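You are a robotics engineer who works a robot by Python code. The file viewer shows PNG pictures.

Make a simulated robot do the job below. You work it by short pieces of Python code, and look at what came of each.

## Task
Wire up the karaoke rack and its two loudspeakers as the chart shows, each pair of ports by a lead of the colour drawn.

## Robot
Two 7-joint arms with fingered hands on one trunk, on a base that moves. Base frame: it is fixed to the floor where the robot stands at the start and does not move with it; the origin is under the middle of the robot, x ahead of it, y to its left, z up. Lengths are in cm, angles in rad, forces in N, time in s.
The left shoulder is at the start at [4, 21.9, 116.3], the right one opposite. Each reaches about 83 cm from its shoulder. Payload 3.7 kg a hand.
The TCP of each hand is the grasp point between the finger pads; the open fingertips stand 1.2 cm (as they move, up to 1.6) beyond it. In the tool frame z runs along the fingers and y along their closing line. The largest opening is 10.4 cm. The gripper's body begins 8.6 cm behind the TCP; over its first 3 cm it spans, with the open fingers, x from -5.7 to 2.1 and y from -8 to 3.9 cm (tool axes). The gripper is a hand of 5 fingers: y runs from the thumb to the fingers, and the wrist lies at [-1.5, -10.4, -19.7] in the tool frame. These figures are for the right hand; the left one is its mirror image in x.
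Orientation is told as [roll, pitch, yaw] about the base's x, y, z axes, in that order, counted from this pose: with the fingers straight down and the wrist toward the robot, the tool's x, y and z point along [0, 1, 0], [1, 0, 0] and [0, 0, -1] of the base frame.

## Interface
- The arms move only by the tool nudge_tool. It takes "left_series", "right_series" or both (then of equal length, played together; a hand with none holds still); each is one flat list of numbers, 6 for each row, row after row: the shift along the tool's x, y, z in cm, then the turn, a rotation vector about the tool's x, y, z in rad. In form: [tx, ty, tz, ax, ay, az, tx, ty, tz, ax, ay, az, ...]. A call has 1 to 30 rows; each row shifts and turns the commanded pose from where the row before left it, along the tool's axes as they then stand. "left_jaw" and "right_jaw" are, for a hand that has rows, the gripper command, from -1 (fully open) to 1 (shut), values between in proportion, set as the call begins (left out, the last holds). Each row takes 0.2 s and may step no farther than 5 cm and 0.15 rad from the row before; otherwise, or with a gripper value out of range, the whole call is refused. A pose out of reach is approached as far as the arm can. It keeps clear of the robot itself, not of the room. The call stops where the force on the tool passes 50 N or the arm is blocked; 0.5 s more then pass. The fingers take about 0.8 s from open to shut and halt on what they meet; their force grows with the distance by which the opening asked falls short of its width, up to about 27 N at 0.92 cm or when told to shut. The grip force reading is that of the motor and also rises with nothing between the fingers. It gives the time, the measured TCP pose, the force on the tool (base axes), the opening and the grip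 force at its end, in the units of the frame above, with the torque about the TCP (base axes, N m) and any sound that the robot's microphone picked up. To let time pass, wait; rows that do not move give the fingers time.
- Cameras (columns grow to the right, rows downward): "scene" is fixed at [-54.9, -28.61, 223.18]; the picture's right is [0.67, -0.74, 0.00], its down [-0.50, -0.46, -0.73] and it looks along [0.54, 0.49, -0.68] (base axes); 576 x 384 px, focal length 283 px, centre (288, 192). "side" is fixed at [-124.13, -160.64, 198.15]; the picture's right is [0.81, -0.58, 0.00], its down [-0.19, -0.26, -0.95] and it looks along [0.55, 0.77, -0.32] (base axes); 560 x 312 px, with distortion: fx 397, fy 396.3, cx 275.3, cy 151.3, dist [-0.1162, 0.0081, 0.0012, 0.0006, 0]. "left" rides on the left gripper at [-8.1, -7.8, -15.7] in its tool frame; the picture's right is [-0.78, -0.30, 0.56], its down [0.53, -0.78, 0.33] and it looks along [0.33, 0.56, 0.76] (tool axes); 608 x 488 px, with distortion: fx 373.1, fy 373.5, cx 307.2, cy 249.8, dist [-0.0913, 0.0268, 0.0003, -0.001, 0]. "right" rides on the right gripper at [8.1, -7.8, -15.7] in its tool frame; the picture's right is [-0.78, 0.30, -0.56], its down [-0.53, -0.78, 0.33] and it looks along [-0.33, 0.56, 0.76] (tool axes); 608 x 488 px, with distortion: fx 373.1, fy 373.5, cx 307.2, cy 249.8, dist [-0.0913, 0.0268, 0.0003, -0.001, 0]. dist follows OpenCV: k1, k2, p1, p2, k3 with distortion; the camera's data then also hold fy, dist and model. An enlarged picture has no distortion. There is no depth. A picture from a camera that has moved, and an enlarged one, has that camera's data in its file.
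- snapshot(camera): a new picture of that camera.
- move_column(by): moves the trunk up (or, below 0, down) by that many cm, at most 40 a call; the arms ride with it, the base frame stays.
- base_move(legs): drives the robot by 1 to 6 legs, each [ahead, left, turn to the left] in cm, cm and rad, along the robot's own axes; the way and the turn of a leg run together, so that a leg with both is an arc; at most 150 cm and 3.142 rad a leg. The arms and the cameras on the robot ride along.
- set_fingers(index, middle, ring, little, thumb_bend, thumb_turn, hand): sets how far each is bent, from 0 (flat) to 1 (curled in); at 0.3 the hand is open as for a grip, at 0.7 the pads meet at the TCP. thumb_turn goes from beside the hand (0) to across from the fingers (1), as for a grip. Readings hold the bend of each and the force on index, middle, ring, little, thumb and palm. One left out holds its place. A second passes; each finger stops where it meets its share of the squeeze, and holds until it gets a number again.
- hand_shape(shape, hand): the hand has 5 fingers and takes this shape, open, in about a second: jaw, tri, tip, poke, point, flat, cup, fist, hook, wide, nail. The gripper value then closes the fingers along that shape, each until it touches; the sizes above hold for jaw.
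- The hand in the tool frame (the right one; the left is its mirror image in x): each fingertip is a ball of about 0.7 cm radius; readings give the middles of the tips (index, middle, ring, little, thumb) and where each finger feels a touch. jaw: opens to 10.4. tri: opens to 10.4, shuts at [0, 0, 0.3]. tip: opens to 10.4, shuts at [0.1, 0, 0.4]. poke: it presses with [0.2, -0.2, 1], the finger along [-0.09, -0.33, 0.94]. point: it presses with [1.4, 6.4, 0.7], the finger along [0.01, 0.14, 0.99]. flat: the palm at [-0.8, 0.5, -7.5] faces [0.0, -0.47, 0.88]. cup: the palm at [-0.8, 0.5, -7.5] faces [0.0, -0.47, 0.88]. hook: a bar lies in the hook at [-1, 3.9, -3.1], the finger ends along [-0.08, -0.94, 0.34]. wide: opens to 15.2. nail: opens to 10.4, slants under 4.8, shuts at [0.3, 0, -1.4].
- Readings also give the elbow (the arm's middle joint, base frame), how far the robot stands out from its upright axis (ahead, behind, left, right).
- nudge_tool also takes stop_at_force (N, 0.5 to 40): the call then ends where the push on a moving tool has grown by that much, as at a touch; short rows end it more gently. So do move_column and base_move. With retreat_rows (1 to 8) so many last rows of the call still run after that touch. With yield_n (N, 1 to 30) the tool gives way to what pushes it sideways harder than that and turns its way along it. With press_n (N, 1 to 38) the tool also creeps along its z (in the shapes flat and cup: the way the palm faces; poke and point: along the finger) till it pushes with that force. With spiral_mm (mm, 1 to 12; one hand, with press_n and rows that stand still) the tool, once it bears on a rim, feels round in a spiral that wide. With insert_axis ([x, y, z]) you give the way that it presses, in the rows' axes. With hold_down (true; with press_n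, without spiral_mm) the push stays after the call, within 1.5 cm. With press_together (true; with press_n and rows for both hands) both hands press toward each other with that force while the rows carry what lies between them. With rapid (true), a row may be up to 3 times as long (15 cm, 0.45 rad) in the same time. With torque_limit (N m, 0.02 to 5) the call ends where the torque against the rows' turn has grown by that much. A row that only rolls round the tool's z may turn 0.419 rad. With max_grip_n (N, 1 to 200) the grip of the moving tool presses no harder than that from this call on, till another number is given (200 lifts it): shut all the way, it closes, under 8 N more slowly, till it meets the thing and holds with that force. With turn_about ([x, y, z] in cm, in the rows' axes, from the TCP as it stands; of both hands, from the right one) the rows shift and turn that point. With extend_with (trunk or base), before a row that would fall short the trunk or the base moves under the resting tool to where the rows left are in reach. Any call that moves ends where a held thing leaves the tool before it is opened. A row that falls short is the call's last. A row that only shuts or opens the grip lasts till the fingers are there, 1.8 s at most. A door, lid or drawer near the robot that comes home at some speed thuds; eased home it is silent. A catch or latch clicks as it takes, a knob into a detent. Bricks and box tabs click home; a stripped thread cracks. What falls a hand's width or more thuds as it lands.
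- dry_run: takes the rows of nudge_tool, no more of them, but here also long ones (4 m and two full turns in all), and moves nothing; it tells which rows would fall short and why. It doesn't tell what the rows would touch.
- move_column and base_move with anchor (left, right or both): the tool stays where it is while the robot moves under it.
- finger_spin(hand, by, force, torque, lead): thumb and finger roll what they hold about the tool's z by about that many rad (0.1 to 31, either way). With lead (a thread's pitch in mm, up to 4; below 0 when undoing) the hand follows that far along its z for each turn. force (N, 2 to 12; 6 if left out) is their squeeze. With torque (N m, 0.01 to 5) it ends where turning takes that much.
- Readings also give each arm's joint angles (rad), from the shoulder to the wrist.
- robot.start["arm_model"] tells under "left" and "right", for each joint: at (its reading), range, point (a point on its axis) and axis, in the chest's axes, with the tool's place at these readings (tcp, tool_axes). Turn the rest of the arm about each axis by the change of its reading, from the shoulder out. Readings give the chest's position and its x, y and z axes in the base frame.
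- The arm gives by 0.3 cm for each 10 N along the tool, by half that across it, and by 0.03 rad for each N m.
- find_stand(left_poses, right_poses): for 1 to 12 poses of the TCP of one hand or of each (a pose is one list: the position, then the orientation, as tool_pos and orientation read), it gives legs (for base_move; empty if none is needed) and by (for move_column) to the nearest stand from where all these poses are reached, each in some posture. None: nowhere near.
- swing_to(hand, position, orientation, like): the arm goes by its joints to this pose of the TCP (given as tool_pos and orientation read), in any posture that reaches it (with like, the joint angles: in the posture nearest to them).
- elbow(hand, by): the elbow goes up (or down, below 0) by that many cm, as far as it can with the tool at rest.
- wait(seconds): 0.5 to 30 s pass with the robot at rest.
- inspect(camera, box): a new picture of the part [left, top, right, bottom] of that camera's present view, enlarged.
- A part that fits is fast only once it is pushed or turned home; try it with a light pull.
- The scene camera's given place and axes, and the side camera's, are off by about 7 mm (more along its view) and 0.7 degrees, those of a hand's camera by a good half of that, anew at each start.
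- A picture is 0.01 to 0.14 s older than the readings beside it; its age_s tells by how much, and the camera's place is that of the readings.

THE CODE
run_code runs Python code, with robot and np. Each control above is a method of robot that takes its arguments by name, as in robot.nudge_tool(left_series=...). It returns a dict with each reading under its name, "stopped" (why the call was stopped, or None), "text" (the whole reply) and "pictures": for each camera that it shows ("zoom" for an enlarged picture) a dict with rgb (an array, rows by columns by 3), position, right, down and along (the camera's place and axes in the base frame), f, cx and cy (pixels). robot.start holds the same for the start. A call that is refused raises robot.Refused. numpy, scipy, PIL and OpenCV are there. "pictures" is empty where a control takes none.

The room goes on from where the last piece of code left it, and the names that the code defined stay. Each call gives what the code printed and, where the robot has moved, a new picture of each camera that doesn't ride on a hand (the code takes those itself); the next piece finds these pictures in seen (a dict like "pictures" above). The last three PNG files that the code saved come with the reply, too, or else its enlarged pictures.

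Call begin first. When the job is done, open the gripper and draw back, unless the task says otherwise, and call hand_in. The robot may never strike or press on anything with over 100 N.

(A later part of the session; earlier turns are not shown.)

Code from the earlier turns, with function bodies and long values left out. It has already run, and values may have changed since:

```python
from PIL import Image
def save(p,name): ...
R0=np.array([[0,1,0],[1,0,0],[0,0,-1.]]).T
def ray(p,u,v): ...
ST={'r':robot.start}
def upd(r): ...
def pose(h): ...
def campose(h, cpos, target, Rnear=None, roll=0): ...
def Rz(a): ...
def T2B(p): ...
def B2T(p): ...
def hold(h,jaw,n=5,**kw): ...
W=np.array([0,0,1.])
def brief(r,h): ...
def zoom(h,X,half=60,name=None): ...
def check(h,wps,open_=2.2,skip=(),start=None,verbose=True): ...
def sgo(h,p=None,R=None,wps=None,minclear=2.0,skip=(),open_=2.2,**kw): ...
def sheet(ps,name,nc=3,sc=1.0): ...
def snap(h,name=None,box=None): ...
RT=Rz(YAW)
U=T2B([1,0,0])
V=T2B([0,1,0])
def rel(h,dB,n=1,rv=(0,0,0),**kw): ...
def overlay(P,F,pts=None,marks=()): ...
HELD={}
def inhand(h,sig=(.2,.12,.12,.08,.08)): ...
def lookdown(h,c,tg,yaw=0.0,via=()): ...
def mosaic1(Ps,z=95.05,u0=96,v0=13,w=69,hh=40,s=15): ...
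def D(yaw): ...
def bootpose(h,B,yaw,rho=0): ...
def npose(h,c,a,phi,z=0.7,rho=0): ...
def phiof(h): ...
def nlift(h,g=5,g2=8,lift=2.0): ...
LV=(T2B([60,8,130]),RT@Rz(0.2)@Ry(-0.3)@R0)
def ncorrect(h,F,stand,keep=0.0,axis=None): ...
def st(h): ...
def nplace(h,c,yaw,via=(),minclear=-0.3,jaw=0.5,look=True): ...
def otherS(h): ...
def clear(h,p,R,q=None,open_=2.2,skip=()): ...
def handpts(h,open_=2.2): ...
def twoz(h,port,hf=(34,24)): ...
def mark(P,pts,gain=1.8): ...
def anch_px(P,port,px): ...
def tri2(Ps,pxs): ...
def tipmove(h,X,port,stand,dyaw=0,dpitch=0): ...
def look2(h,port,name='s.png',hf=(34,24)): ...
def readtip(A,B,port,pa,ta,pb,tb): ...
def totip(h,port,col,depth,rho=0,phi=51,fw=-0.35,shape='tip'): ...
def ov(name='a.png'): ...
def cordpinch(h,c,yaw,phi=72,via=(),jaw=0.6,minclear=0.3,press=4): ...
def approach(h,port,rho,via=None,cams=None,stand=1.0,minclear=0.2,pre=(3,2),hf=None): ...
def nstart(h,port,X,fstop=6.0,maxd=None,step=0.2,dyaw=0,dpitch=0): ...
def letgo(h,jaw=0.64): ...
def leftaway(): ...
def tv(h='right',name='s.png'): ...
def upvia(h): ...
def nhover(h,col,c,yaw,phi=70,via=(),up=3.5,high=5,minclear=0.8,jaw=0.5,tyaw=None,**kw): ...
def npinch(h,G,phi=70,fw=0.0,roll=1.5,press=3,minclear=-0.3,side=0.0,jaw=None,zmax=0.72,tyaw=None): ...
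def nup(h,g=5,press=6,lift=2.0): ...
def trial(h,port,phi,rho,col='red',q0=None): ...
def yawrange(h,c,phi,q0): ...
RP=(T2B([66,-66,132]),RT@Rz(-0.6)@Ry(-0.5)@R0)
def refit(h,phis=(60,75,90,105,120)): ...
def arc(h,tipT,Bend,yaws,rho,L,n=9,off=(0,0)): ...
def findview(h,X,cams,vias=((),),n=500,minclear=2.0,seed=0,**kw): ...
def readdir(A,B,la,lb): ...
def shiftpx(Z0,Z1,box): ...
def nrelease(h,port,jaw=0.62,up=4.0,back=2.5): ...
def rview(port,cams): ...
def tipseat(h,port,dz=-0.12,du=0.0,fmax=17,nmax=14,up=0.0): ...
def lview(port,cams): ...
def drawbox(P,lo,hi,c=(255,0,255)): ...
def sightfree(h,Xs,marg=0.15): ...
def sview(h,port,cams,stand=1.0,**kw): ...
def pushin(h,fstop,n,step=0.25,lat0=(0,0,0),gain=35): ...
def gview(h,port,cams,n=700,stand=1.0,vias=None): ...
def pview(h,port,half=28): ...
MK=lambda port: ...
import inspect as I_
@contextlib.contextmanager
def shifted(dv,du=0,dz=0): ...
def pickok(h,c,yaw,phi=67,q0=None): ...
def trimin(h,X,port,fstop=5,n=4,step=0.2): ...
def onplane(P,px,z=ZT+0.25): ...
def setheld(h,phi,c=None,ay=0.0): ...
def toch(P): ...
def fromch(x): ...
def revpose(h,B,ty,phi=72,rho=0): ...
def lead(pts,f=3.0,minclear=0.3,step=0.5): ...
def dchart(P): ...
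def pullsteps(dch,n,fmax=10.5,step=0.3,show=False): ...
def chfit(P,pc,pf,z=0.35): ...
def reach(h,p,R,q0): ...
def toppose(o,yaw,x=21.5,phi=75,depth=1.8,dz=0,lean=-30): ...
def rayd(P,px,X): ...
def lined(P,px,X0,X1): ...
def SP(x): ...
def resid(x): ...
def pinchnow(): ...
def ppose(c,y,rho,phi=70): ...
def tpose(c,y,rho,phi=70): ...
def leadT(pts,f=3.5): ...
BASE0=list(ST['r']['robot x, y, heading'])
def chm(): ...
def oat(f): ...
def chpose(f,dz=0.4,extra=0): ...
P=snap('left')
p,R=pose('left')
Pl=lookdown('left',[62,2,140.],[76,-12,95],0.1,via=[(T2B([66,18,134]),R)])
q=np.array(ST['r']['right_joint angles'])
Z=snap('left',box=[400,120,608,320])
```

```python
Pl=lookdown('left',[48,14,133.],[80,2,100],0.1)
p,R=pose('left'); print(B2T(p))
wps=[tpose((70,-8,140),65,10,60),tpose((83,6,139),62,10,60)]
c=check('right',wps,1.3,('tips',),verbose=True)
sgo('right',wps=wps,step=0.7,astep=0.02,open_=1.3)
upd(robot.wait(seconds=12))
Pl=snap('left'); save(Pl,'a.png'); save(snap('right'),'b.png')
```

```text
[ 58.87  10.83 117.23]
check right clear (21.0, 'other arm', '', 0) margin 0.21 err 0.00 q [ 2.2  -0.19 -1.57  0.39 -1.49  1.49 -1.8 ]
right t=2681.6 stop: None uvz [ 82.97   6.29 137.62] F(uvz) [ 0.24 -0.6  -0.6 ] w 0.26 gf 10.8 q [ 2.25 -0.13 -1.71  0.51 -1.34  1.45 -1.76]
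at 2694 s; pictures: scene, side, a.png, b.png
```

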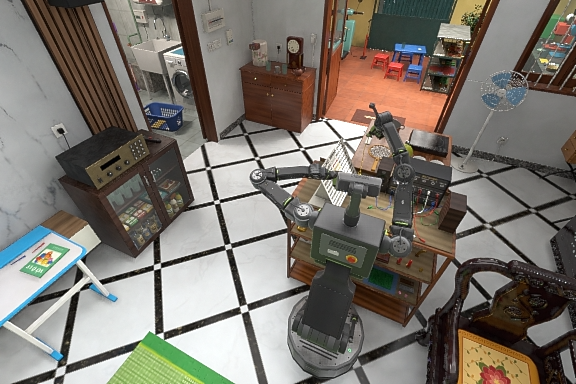

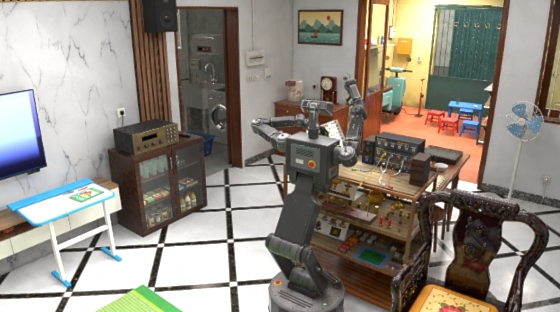

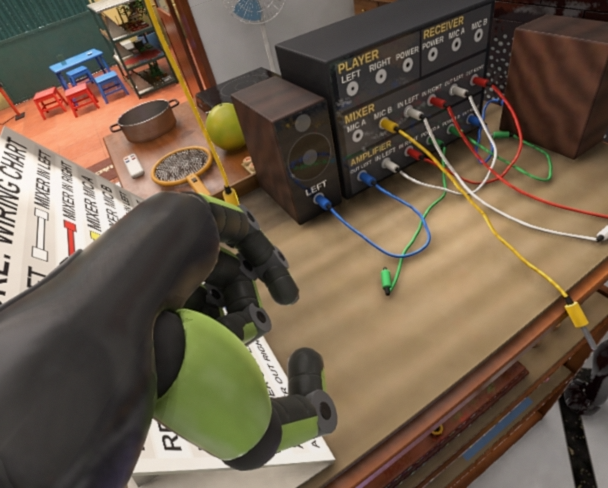

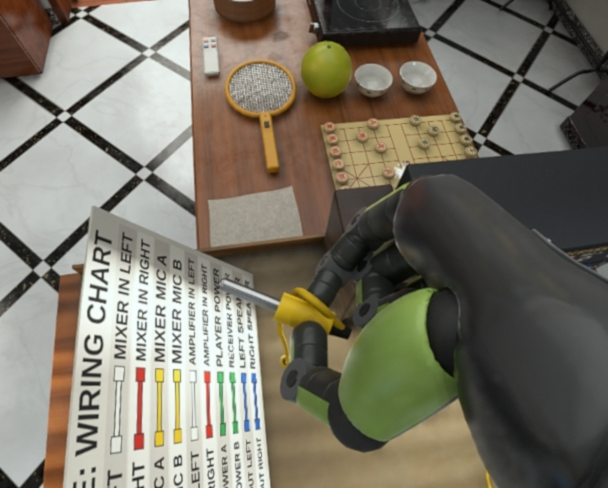

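```python
Pl=lookdown('left',[44,8,128.],[80,19,100],0.1)
Pr=snap('right')
save(Pl,'a.png'); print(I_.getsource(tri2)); print(B2T(pose('left')[0]))
Z=zoom('left',T2B([83,7,103]),120); save(Z,'b.png')
```

```text
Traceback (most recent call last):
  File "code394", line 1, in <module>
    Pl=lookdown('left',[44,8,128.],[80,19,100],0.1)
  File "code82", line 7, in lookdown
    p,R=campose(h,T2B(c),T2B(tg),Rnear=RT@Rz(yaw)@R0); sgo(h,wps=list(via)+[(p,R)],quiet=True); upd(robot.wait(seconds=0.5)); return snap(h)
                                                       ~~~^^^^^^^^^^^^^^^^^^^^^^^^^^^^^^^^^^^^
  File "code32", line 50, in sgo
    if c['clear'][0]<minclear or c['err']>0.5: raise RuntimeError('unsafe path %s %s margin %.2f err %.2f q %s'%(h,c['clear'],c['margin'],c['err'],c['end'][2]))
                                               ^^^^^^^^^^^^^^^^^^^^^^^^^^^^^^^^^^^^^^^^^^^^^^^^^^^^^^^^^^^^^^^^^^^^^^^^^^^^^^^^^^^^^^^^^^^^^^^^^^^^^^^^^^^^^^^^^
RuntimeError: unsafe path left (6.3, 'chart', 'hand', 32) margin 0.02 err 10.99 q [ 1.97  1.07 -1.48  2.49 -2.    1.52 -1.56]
at 2694 s; pictures: none, as the robot has not moved
```

```python
best=None
for c_,tg,yw in [([52,14,138.],[80,17,100],0.3),([50,16,136.],[80,18,100],0.5),([54,10,140.],[80,17,100],0.5),([50,20,138.],[80,16,100],0.3),([48,14,133.],[80,14,100],0.4),([52,22,140.],[80,14,100],0.1)]:
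    p,R=campose('left',T2B(c_),T2B(tg),Rnear=RT@Rz(yw)@R0); c=check('left',[(p,R)],verbose=False); print(c_,c['clear'],round(c['margin'],2),round(c['err'],2),B2T(p).round(1))
    if best is None and c['err']<0.3 and c['margin']>0.08 and c['clear'][0]>3: best=(c_,tg,yw)
Pl=lookdown('left',*best); save(Pl,'a.png')
Z=zoom('left',T2B([83,7,103]),120); save(Z,'b.png')
```

```text
[52, 14, 138.0] (5.2, 'chart', 'hand', 32) 0.12 0.0 [ 60.5  16.3 120.7]
[50, 16, 136.0] (2.7, 'chart', 'hand', 32) 0.05 0.0 [ 59.5  17.3 119.1]
[54, 10, 140.0] (7.5, 'chart', 'hand', 39) 0.1 0.0 [ 61.3  13.2 122.3]
[50, 20, 138.0] (2.3, 'chart', 'hand', 32) 0.11 0.0 [ 59.1  19.5 120.9]
[48, 14, 133.0] (3.9, 'chart', 'hand', 39) 0.02 3.32 [ 58.8  14.9 116.9]
[52, 22, 140.0] (3.4, 'chart', 'hand', 31) 0.17 0.0 [ 60.3  20.5 122.5]
at 2696 s; pictures: scene, side, a.png, b.png
```

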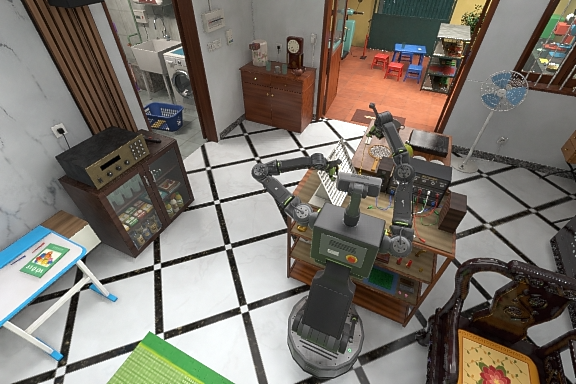

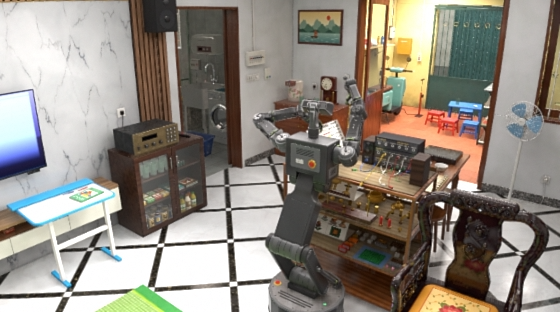

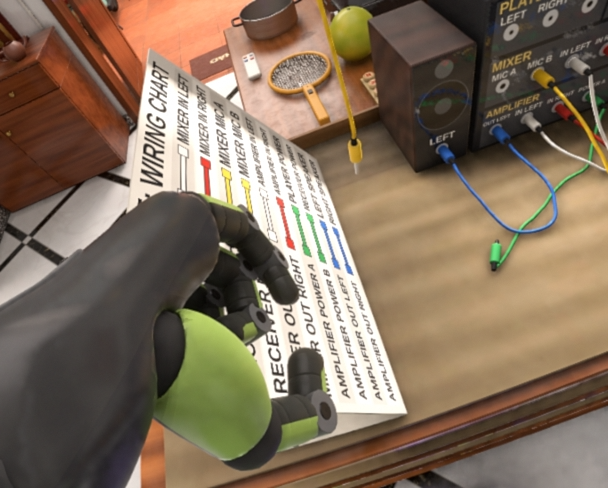

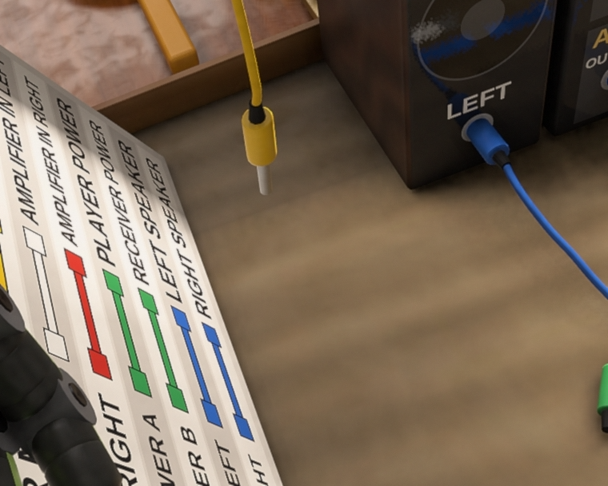

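```python
def onu(P,px,u):
    o,d=ray(P,*px); t=(u-o@U)/(d@U); return B2T(o+t*d)
for u in (82,84,86): print(onu(Z,(265,193),u).round(1),onu(Z,(257,105),u).round(1))
S=snap('scene',box=[340,120,420,200]); save(S,'a.png')
Sd=snap('side',box=[330,90,410,170]); save(Sd,'b.png')
```

```text
[ 82.    8.  108.3] [ 82.    7.6 113.1]
[ 84.    7.7 106.3] [ 84.    7.2 111.4]
[ 86.    7.3 104.3] [ 86.    6.8 109.8]
at 2696 s; pictures: a.png, b.png
```

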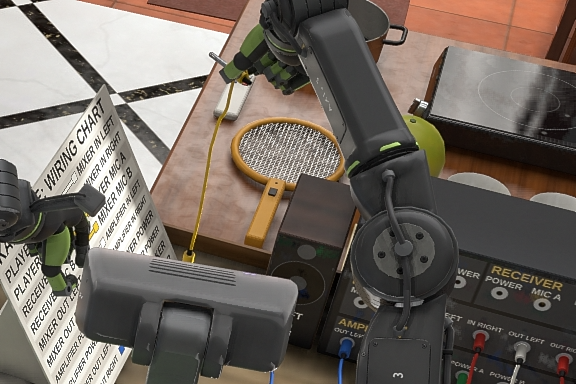

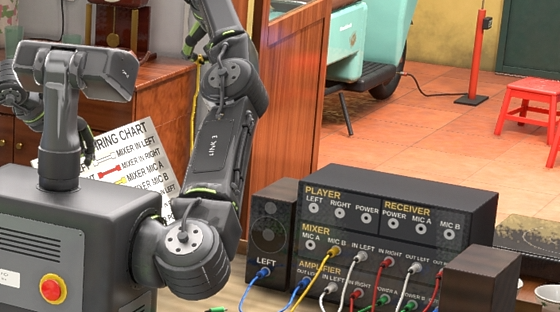

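```python
T=np.array([85,5,95.1]); wps=[tpose((83,4,131),62,10,60)]
for t in np.linspace(0,1,9):
    th=np.radians(87*(1-t)+12*t); Lk=33.2-1.7*t; az=np.radians(22+22*t**1.5)
    wps.append(tpose(np.r_[T[:2]-np.array([np.cos(az),np.sin(az)])*Lk*np.cos(th),T[2]+Lk*np.sin(th)],62,10,60))
c=check('right',wps,1.3,('tips',),verbose=True)
sgo('right',wps=wps[:6],step=0.8,astep=0.02,open_=1.3)
save(snap('left'),'a.png')
sgo('right',wps=wps[6:],step=0.8,astep=0.02,open_=1.3)
upd(robot.wait(seconds=1))
Pl=snap('left'); save(Pl,'b.png'); save(snap('right'),'c.png')
```

```text
check right clear (6.2, 'table', 'hand', 2) margin 0.06 err 0.00 q [ 1.5   1.12 -1.68  2.44 -2.36  1.23 -0.95]
right t=2706.0 stop: None uvz [ 66.83  -4.92 118.33] F(uvz) [-0.29  0.09 -0.2 ] w 0.26 gf 11.0 q [ 2.24  0.63 -1.81  2.1  -1.67  1.25 -0.9 ]
right t=2713.1 stop: None uvz [ 63.21 -15.75 100.37] F(uvz) [ 0.17 -0.47  0.2 ] w 0.26 gf 11.1 q [ 1.91  1.04 -2.13  2.44 -2.37  1.09 -0.77]
at 2714 s; pictures: scene, side, a.png, b.png, c.png
```

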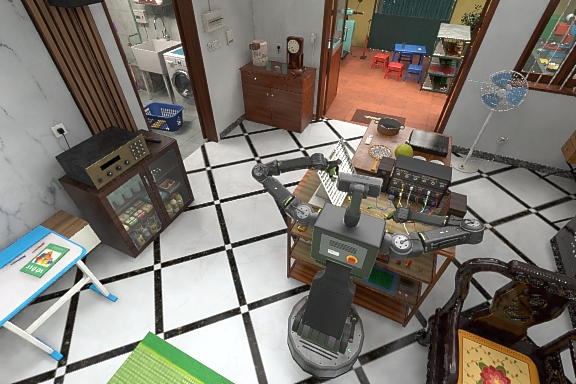

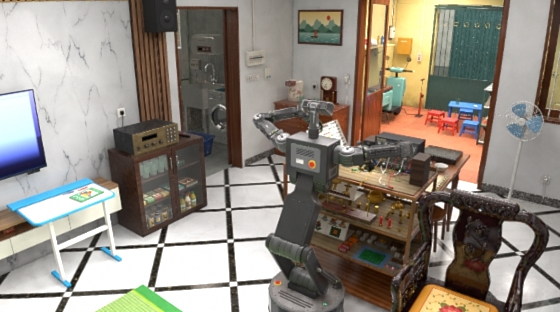

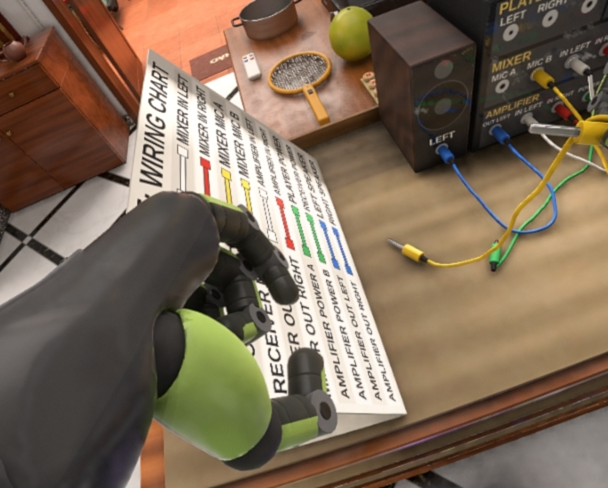

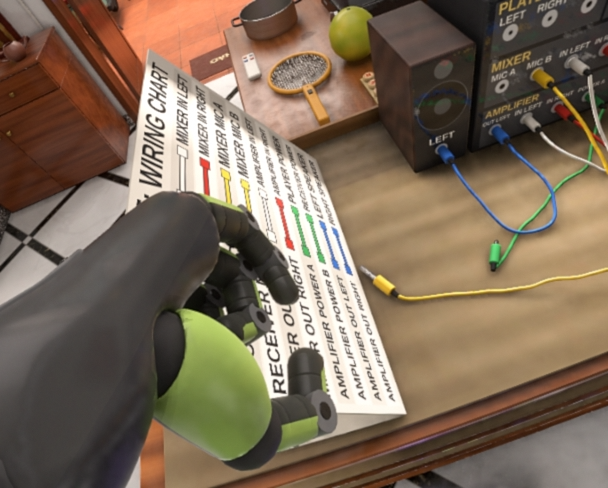

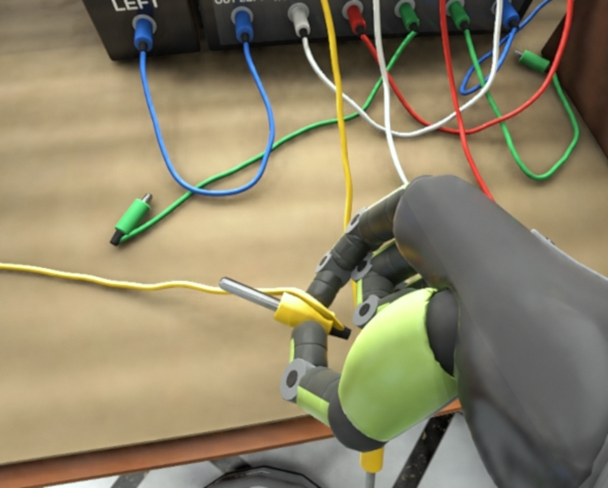

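```python
print(onplane(Pl,(363,268),95.3).round(1),onplane(Pl,(384,285),95.4).round(1),onplane(Pl,(398,296),95.3).round(1))
p,R=pose('right'); sgo('right',p-V*4.0+U*0.5,R,step=0.6,open_=1.3); upd(robot.wait(seconds=1))
Pl=snap('left'); save(Pl,'a.png')
Image.fromarray(mosaic1([Pl,snap('right')],s=14)).save('b.png')
```

```text
[78.4 10.5 95.3] [74.9  8.9 95.4] [72.8  7.8 95.3]
right t=2715.9 stop: None uvz [ 63.62 -19.8  100.21] F(uvz) [0.4  0.29 0.2 ] w 0.26 gf 10.8 q [ 1.91  1.21 -2.12  2.41 -2.32  1.02 -0.97]
at 2717 s; pictures: scene, side, a.png, b.png
```

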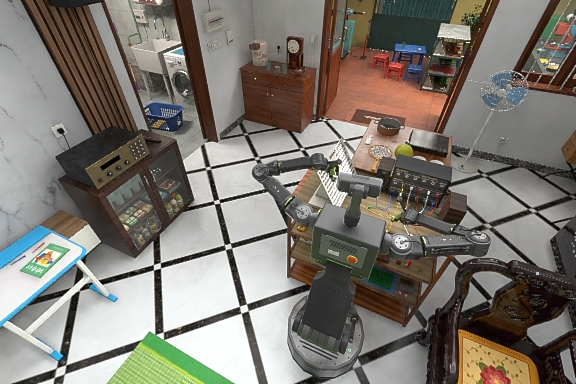

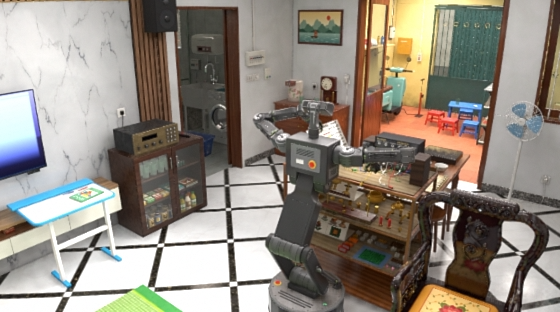

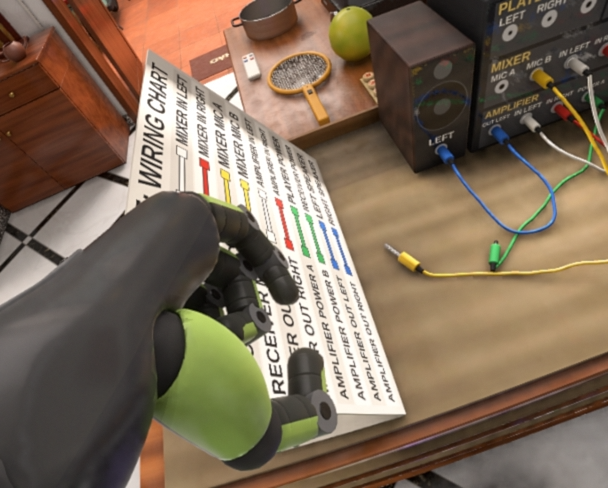

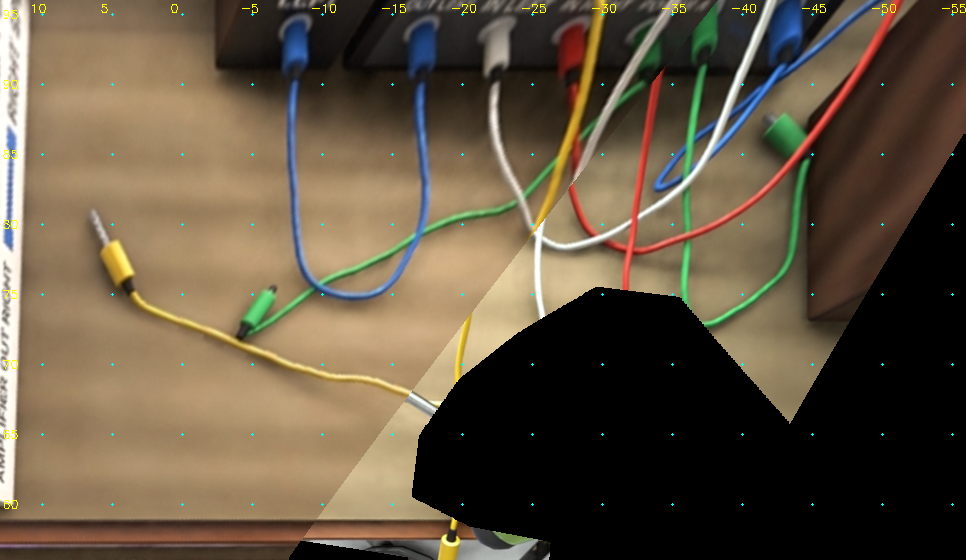

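```python
q=np.array(ST['r']['left_joint angles'])
for y in (25,15,5): print(y,pickok('left',(77.2,4.6),y,64,q))
pg,Rg=npose('left',T2B([77.2,4.6,95.4]),D(25),64)
c=check('left',[(pg+W*20,Rg),(pg+W*8,Rg),(pg,Rg)],skip=('tips','table'))
with shifted(-22,2): print(pickok('left',(77.2,4.6),25,64,q))
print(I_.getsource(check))
```

```text
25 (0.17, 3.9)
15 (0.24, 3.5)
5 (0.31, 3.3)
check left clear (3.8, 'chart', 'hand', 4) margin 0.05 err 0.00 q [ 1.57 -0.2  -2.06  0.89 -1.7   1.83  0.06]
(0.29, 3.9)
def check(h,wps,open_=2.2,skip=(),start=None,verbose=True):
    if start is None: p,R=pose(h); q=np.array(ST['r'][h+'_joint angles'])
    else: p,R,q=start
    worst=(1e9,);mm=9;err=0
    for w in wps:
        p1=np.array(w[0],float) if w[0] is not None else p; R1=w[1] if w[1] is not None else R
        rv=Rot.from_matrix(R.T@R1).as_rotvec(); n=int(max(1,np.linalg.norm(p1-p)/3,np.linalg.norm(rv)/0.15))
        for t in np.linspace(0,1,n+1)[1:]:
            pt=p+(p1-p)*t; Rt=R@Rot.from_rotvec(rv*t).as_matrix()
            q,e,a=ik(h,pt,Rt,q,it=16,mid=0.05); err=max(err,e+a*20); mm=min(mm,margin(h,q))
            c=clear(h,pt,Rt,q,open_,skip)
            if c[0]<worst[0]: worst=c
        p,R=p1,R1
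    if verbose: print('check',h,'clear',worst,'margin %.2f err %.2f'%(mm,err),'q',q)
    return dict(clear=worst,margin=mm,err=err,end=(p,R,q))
at 2717 s; pictures: none, as the robot has not moved
```

```python
p,R=pose('left'); sgo('left',T2B([60,24,134]),R)
r=upd(robot.base_move(legs=[[2,-22,0]],anchor='right')); print(r['stopped'],r['robot x, y, heading'],BASE0)
brief(r,'left'); brief(r,'right')
save(snap('right'),'a.png'); save(snap('left'),'b.png')
```

```text
left t=2718.9 stop: None uvz [ 59.84  24.08 134.01] F(uvz) [0.32 0.01 0.2 ] w 2.24 gf 0.1 q [ 2.3   1.18 -1.35  1.91 -1.29  1.59 -2.15]
None [29.98, -15.45, 0.315] [29.95, -14.61, 0.319]
left t=2723.8 stop: None uvz [ 62.36   1.89 134.07] F(uvz) [0.49 0.58 0.  ] w 2.24 gf 0.1 q [ 2.3   1.18 -1.34  1.91 -1.29  1.59 -2.15]
right t=2723.8 stop: None uvz [ 63.65 -19.91 100.35] F(uvz) [ 0.35  0.1  -0.6 ] w 0.26 gf 10.9 q [ 1.75  0.34 -1.88  2.26 -2.27  1.42 -0.36]
at 2724 s; pictures: scene, side, a.png, b.png
```

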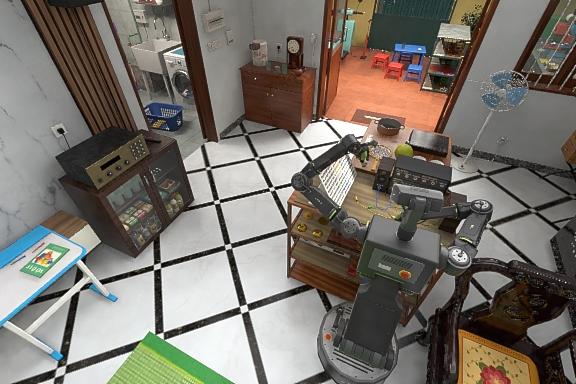

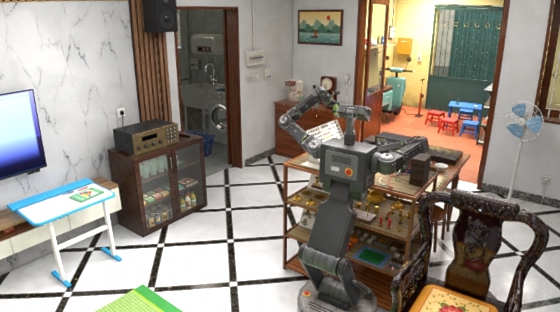

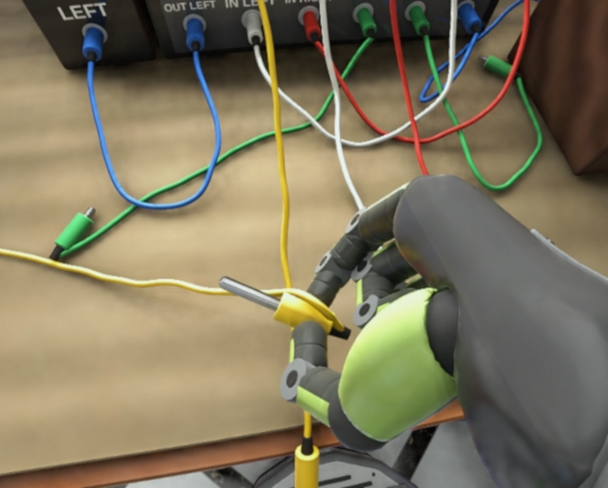

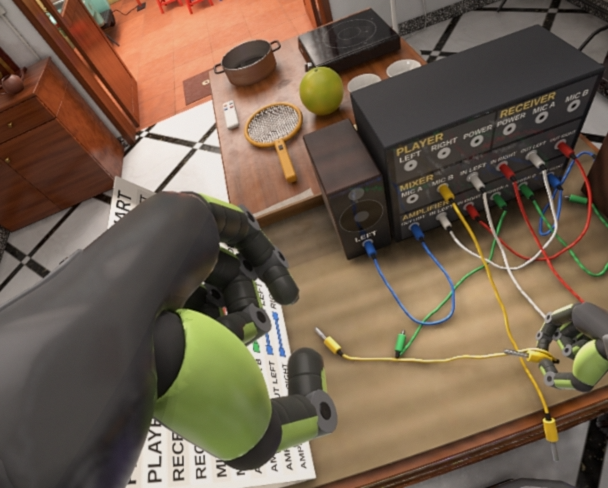

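```python
G=nhover('left','yellow',(77.2,4.6),25,phi=64,jaw=0.5)
print(B2T(G['c']),B2T(G['a']))
```

```text
yellow c [76.89  4.58 95.43] yaw 24.8 pitch 2.7 r 0.700 L 2.600 [(0.52, 117)]
[76.89  4.58 95.43] [0.91 0.42 0.05]
at 2729 s; pictures: scene, side, 3285_zoom.png
```

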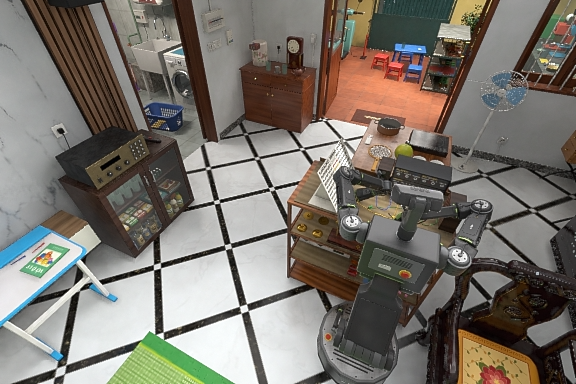

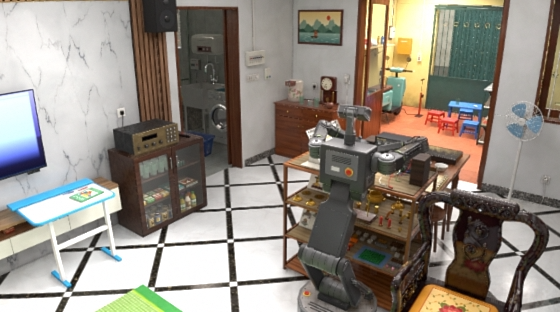

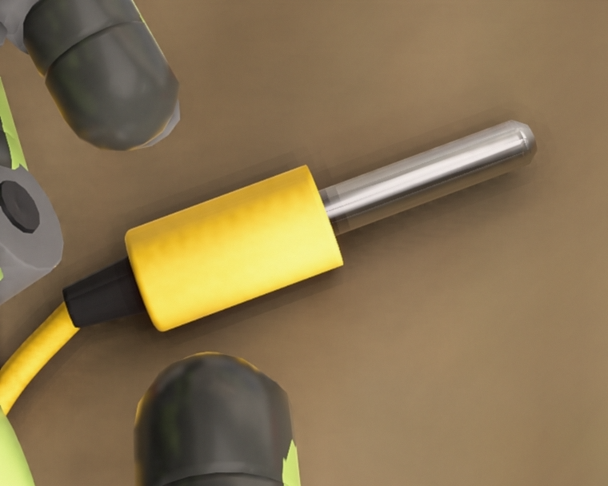

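```python
a,G2=npinch('left',G,phi=64,fw=-0.3)
F=nup('left',g=16,press=6)
sheet([ST['Zd'],overlay(F['Z'],F)],'a.png') if False else Image.fromarray(np.hstack([np.asarray(ST['Zd']['rgb']),overlay(F['Z'],F)]).astype(np.uint8)).save('a.png')
```

```text
tips z-ZT [0.53 0.55] F [0.4 0.1 3.2] [0.0, 0.1, 0.0, 0.0, 3.3, 0.1] [None, None, None, None, [0.19, -2.19, -0.67]]
  closed  [15.5, 0.0, 0.0, 0.1, 17.3, 0.1] 0.66 [0.42 0.43]
  held 8.1 7.9 ct [-0.62 -0.13 -1.33] at [-0.92 -0.02  0.4 ] [(0.44, 101)] tips [-0.36, 1.0, -1.3] [-0.42, -1.37, -1.56]
  phi 66.6 [0.01 0.25]
   8.1 7.9 [-0.36, 1.0, -1.3] [-0.42, -1.37, -1.56] F [0.1 0.2 0. ] gf 7.5 w 0.66 [0.74, 1.0, 1.0, 1.0, 0.5, 1.0]
at 2738 s; pictures: scene, side, a.png
```

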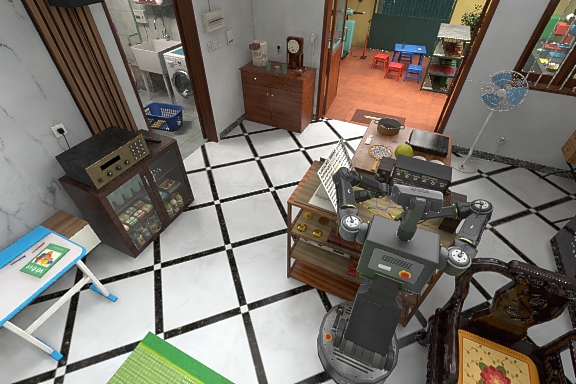

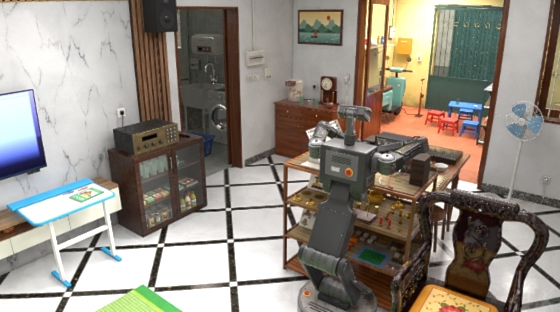

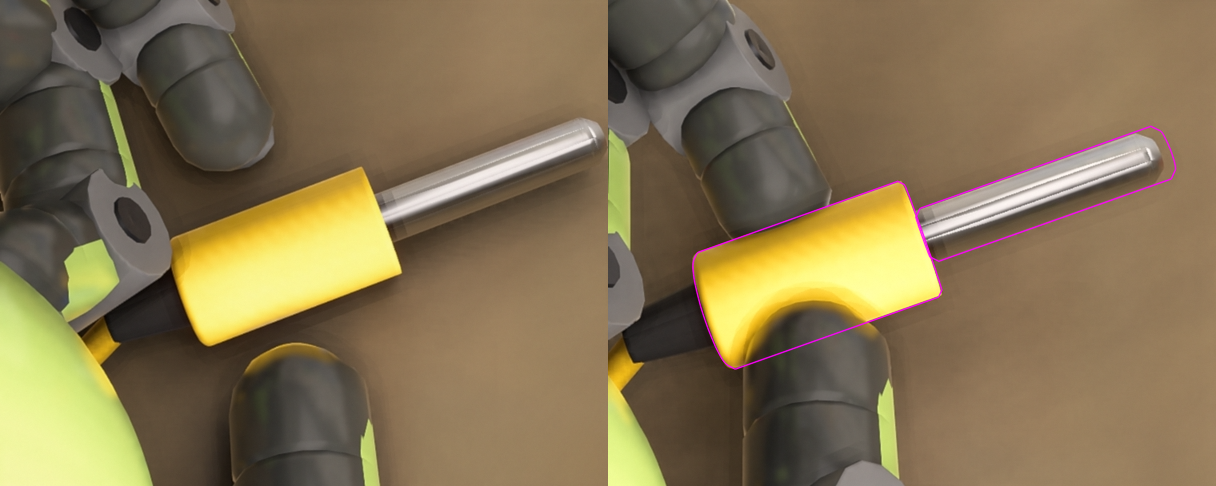

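```python
sgo('left',*bootpose('left',(72,4,110),25),step=1.2,open_=1.3,skip=('tips',),minclear=1.0)
sgo('right',*tpose((66,-14.5,96.4),70,5,60),step=0.8,open_=1.3,skip=('tips','table'),minclear=0.5)
P1=snap('right')
r=hold('right',0.5,n=6,max_grip_n=200); brief(r,'right')
P2=snap('right')
r=rel('right',W*4-V*1,n=4); P3=snap('right')
Image.fromarray(np.hstack([P1['rgb'],P2['rgb'],P3['rgb']]).astype(np.uint8)).save('a.png'); st('left')
```

```text
left t=2741.1 stop: None uvz [ 73.9    4.86 108.61] F(uvz) [-1.18 -0.79 -0.3 ] w 0.66 gf 7.2 q [ 2.1   0.53 -2.15  1.72 -1.57  1.86  0.01]
right t=2744.5 stop: None uvz [ 66.13 -14.3   95.07] F(uvz) [ 0.74 -0.65  0.4 ] w 0.26 gf 10.9 q [ 1.64  0.17 -1.97  2.04 -2.46  1.32 -0.45]
right t=2746.4 stop: None uvz [ 66.3  -14.27  95.07] F(uvz) [-0.7   0.11  0.7 ] w 2.63 gf 0.1 q [ 1.64  0.17 -1.97  2.04 -2.46  1.32 -0.45]
   8.6 8.3 [-0.36, 1.0, -1.3] [-0.29, -1.33, -1.51] F [ 0.9 -0.9  0.4] gf 6.8 w 0.68 [0.74, 1.0, 1.0, 1.0, 0.5, 1.0]
at 2748 s; pictures: scene, side, a.png
```

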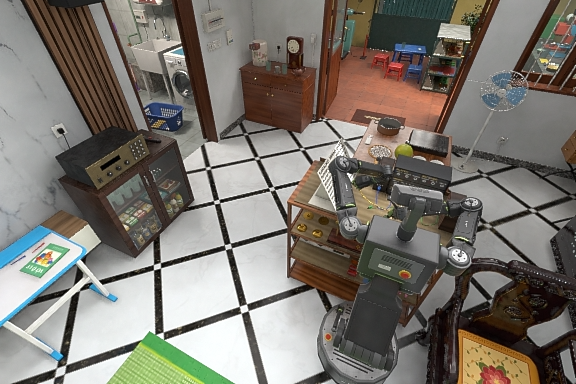

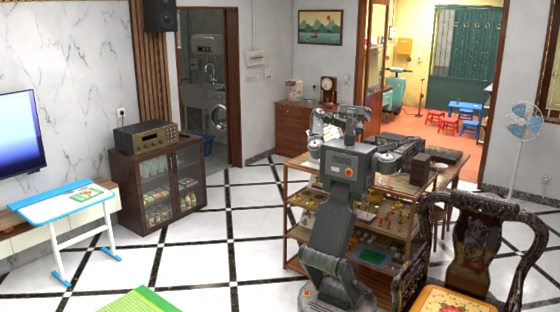

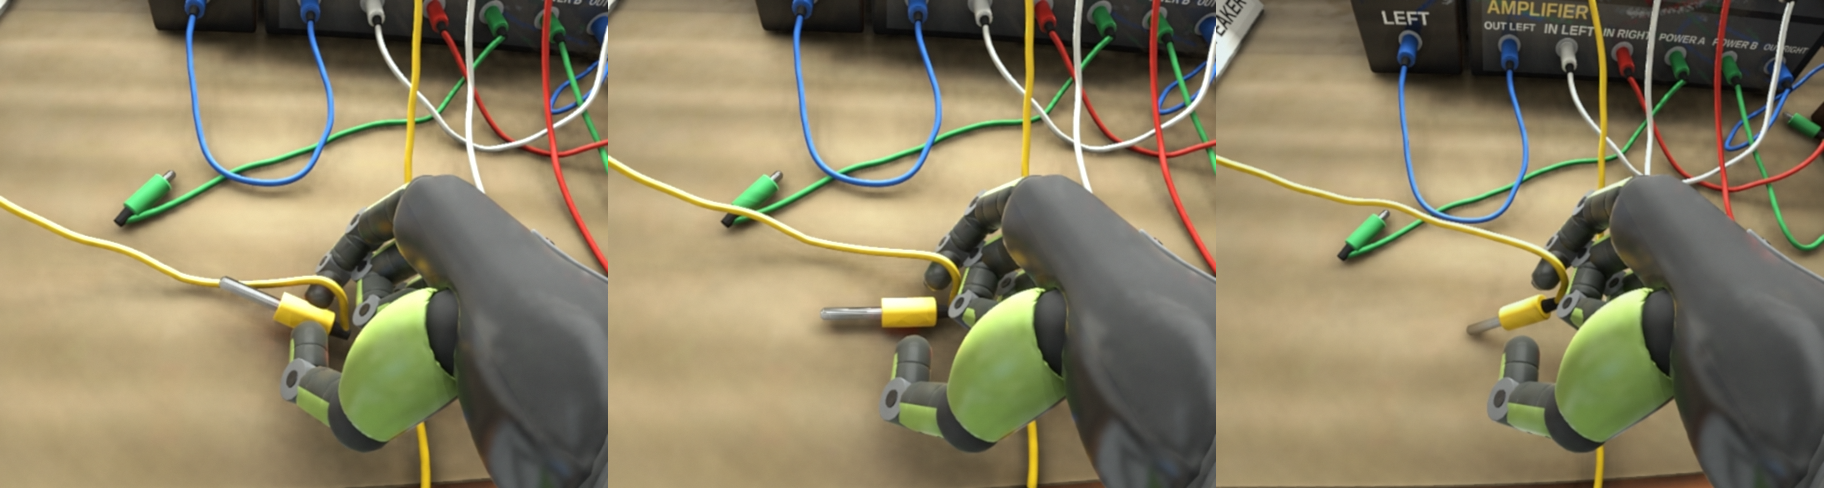

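```python
Z=snap('right',box=[240,200,420,360]); save(Z,'a.png')
save(snap('left'),'b.png'); print(ST['r']['right_finger forces'],ST['r']['right_fingertips'],ST['r']['right_touch'])
S=snap('scene',box=[370,180,430,230]); save(S,'c.png')
```

```text
Traceback (most recent call last):
  File "code404", line 2, in <module>
    save(snap('left'),'b.png'); print(ST['r']['right_finger forces'],ST['r']['right_fingertips'],ST['r']['right_touch'])
                                                                                                 ~~~~~~~^^^^^^^^^^^^^^^
KeyError: 'right_touch'
at 2748 s; pictures: a.png, b.png
```

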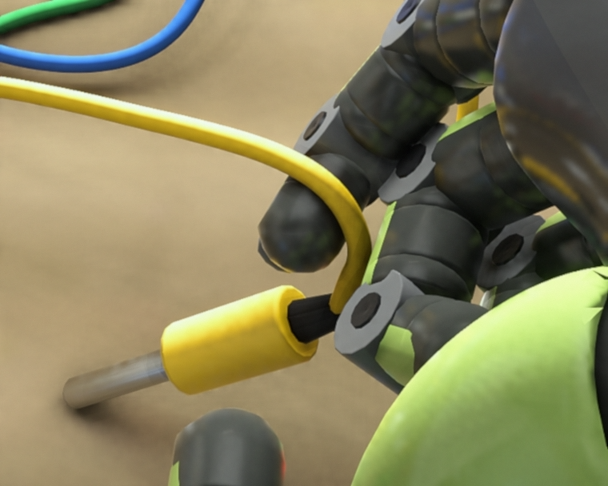

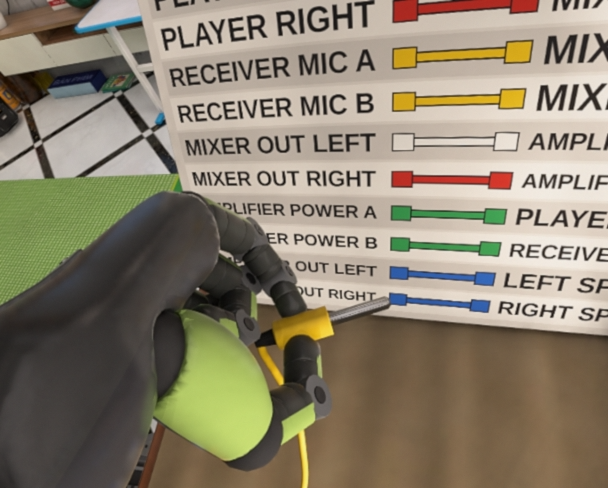

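```python
r=hold('right',-0.1,n=6); P1=snap('right')
R=pose('right')[1]
r=rel('right',R[:,1]*1.5+W*3,n=5); P2=snap('right')
Image.fromarray(np.hstack([P1['rgb'],P2['rgb']]).astype(np.uint8)).save('a.png'); st('left')
```

```text
8.4 8.3 [-0.36, 1.0, -1.3] [-0.29, -1.33, -1.51] F [0.2 0.3 0. ] gf 6.9 w 0.68 [0.74, 1.0, 1.0, 1.0, 0.5, 1.0]
at 2751 s; pictures: scene, side, a.png
```

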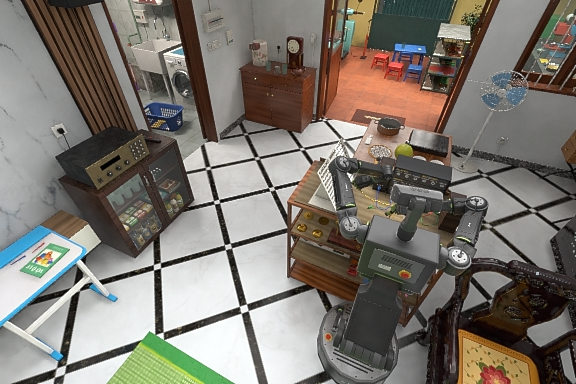

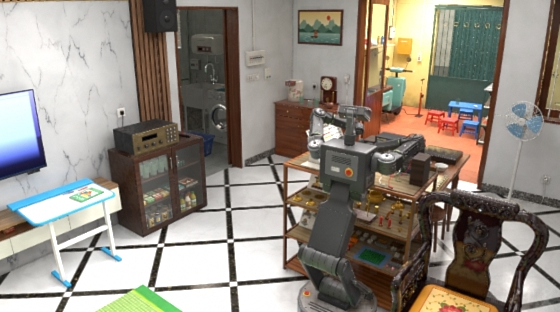

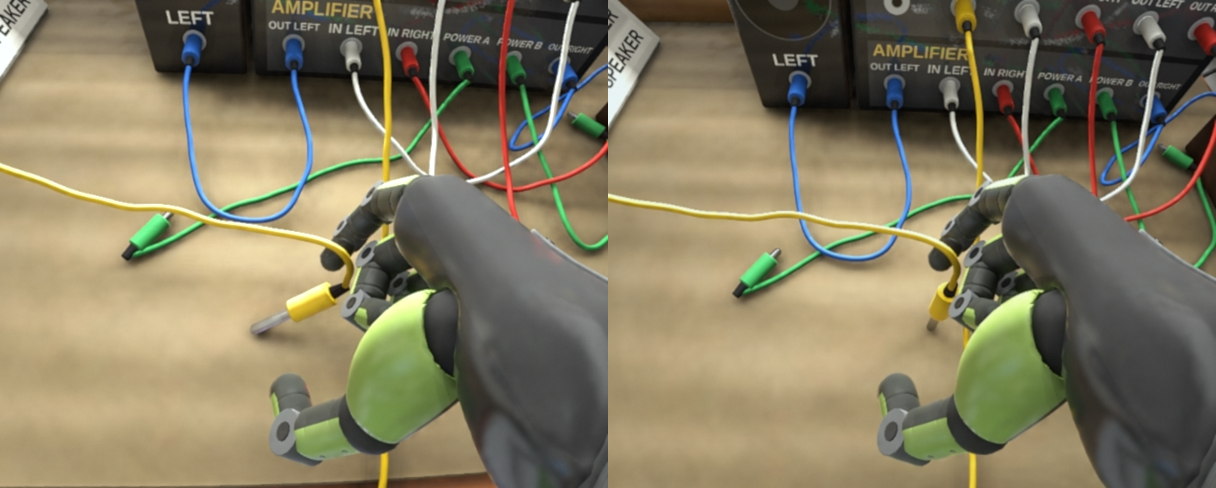

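```python
r=rel('right',-W*2,n=3)
r=upd(robot.set_fingers(index=0.15,hand='right')); print(r['right_fingertips'][0]); P1=snap('right')
upd(robot.wait(seconds=1)); P2=snap('right')
Image.fromarray(np.hstack([P1['rgb'],P2['rgb']]).astype(np.uint8)).save('a.png'); st('left')
```

```text
[0.78, 5.62, -0.18]
   7.9 7.8 [-0.26, 0.97, -1.31] [-0.23, -1.46, -1.53] F [-0.  -0.  -0.3] gf 7.0 w 0.69 [0.74, 1.0, 1.0, 1.0, 0.5, 1.0]
at 2755 s; pictures: scene, side, a.png
```

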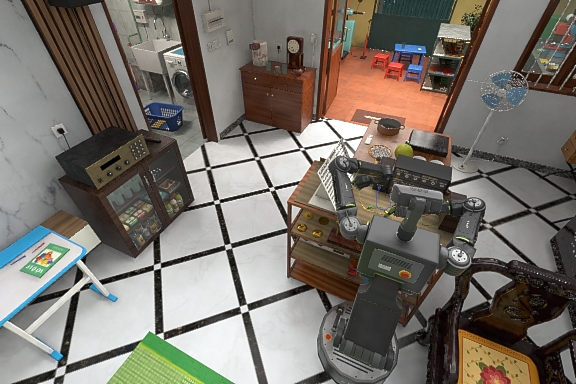

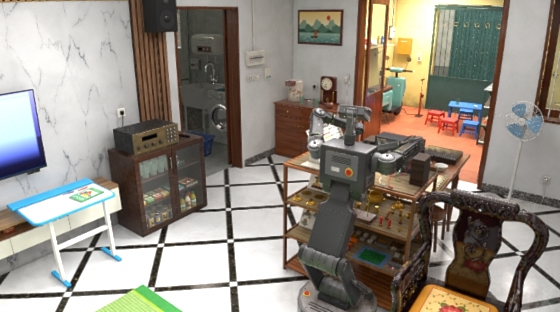

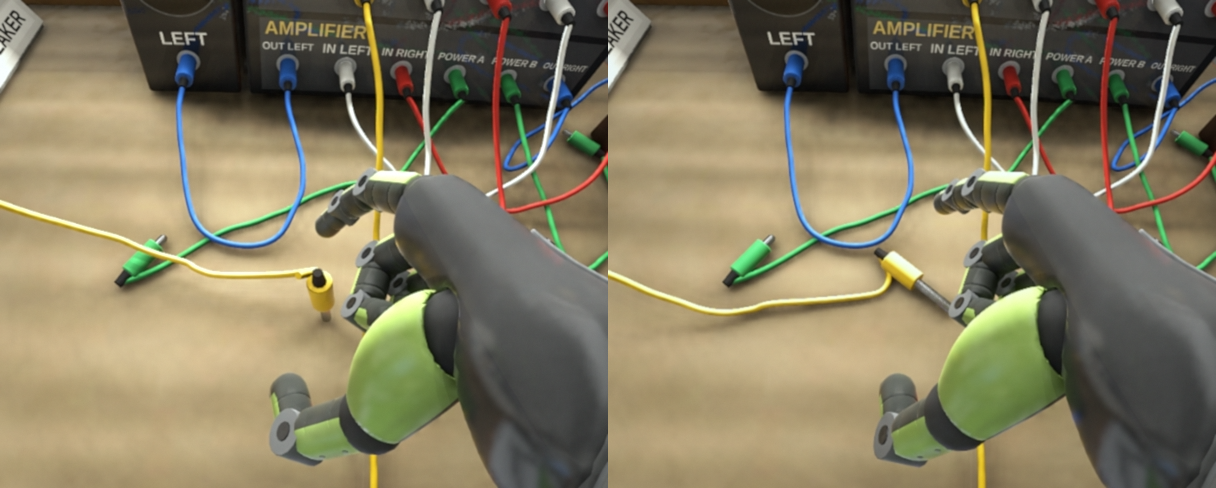

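```python
p,R=pose('right'); sgo('right',p+W*10-V*6,R,skip=('tips',),minclear=1)
upd(robot.hand_shape(shape='nail',hand='right')); hold('right',0.55,n=4,max_grip_n=200)
Pr=lookdown('right',[60,-34,132.],[70,-18,95],0.0)
sgo('left',wps=[bootpose('left',(69,2,122),20),bootpose('left',(67,2,136.5),10)],step=1.0,open_=1.3,skip=('tips',),minclear=1.0)
upd(robot.wait(seconds=8)); F=inhand('left'); print(phiof('left'))
Pr=snap('right'); Image.fromarray(np.hstack([Pr['rgb'],overlay(F['Z'],F)]).astype(np.uint8)).save('a.png')
```

```text
right t=2756.3 stop: None uvz [ 67.77 -21.81 109.96] F(uvz) [ 0.24 -0.6   0.  ] w 10.15 gf 0.1 q [ 1.96  0.5  -1.77  2.21 -2.06  1.29 -0.74]
left t=2769.4 stop: None uvz [ 69.06   2.43 135.2 ] F(uvz) [-0.11  0.66 -0.3 ] w 0.68 gf 7.2 q [ 2.69  0.45 -2.13  1.55 -1.33  2.03 -0.61]
  held 8.0 8.0 ct [-0.49 -0.1  -1.23] at [-0.92 -0.06  0.39] [(0.59, 100)] tips [-0.26, 0.97, -1.31] [-0.23, -1.46, -1.53]
66.9026140255852
Traceback (most recent call last):
  File "code407", line 6, in <module>
    Pr=snap('right'); Image.fromarray(np.hstack([Pr['rgb'],overlay(F['Z'],F)]).astype(np.uint8)).save('a.png')
                                      ~~~~~~~~~^^^^^^^^^^^^^^^^^^^^^^^^^^^^^^^
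ValueError: all the input array dimensions except for the concatenation axis must match exactly, but along dimension 0, the array at index 0 has size 488 and the array at index 1 has size 486
at 2778 s; pictures: scene, side, 3329_zoom.png
```

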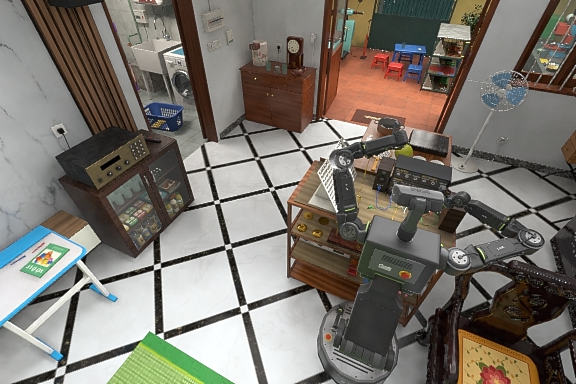

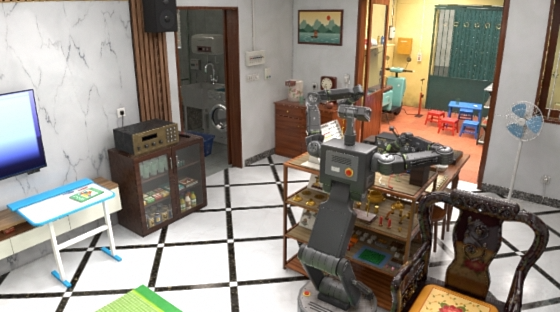

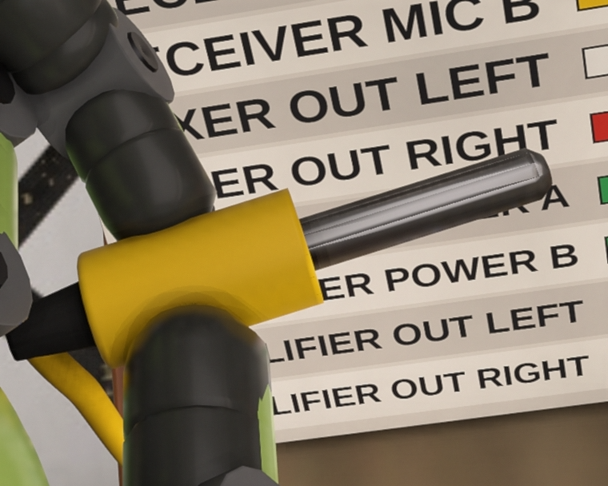

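```python
Pr=lookdown('right',[60,-34,130.],[68,-8,100],0.0); save(Pr,'a.png')
Z=zoom('right',T2B([66,2,101]),130); save(Z,'b.png')
for rho in (-15,-30,-45,-60): print(rho,trial('left','M1',67,rho,'yellow'))
print(ST['r']['right_elbow'],B2T(ST['r']['right_elbow']))
```

```text
-15 ((0.9, 'pM2', 'hand', 10), 0.47, np.float64(0.0), array([ 1.75,  0.09, -1.87,  1.  , -1.78,  1.54, -0.49]))
-30 ((1.0, 'rack', 'hand', 2), 0.6, np.float64(0.0), array([ 1.72,  0.24, -1.76,  1.11, -1.72,  1.41, -0.47]))
-45 ((1.0, 'rack', 'hand', 2), 0.73, np.float64(0.0), array([ 1.64,  0.37, -1.63,  1.19, -1.66,  1.27, -0.48]))
-60 ((1.0, 'rack', 'hand', 2), 0.87, np.float64(0.0), array([ 1.54,  0.48, -1.5 ,  1.23, -1.57,  1.14, -0.54]))
[67.58, -51.9, 123.29] [ 49.3  -69.5  123.29]
at 2779 s; pictures: scene, side, a.png, b.png
```

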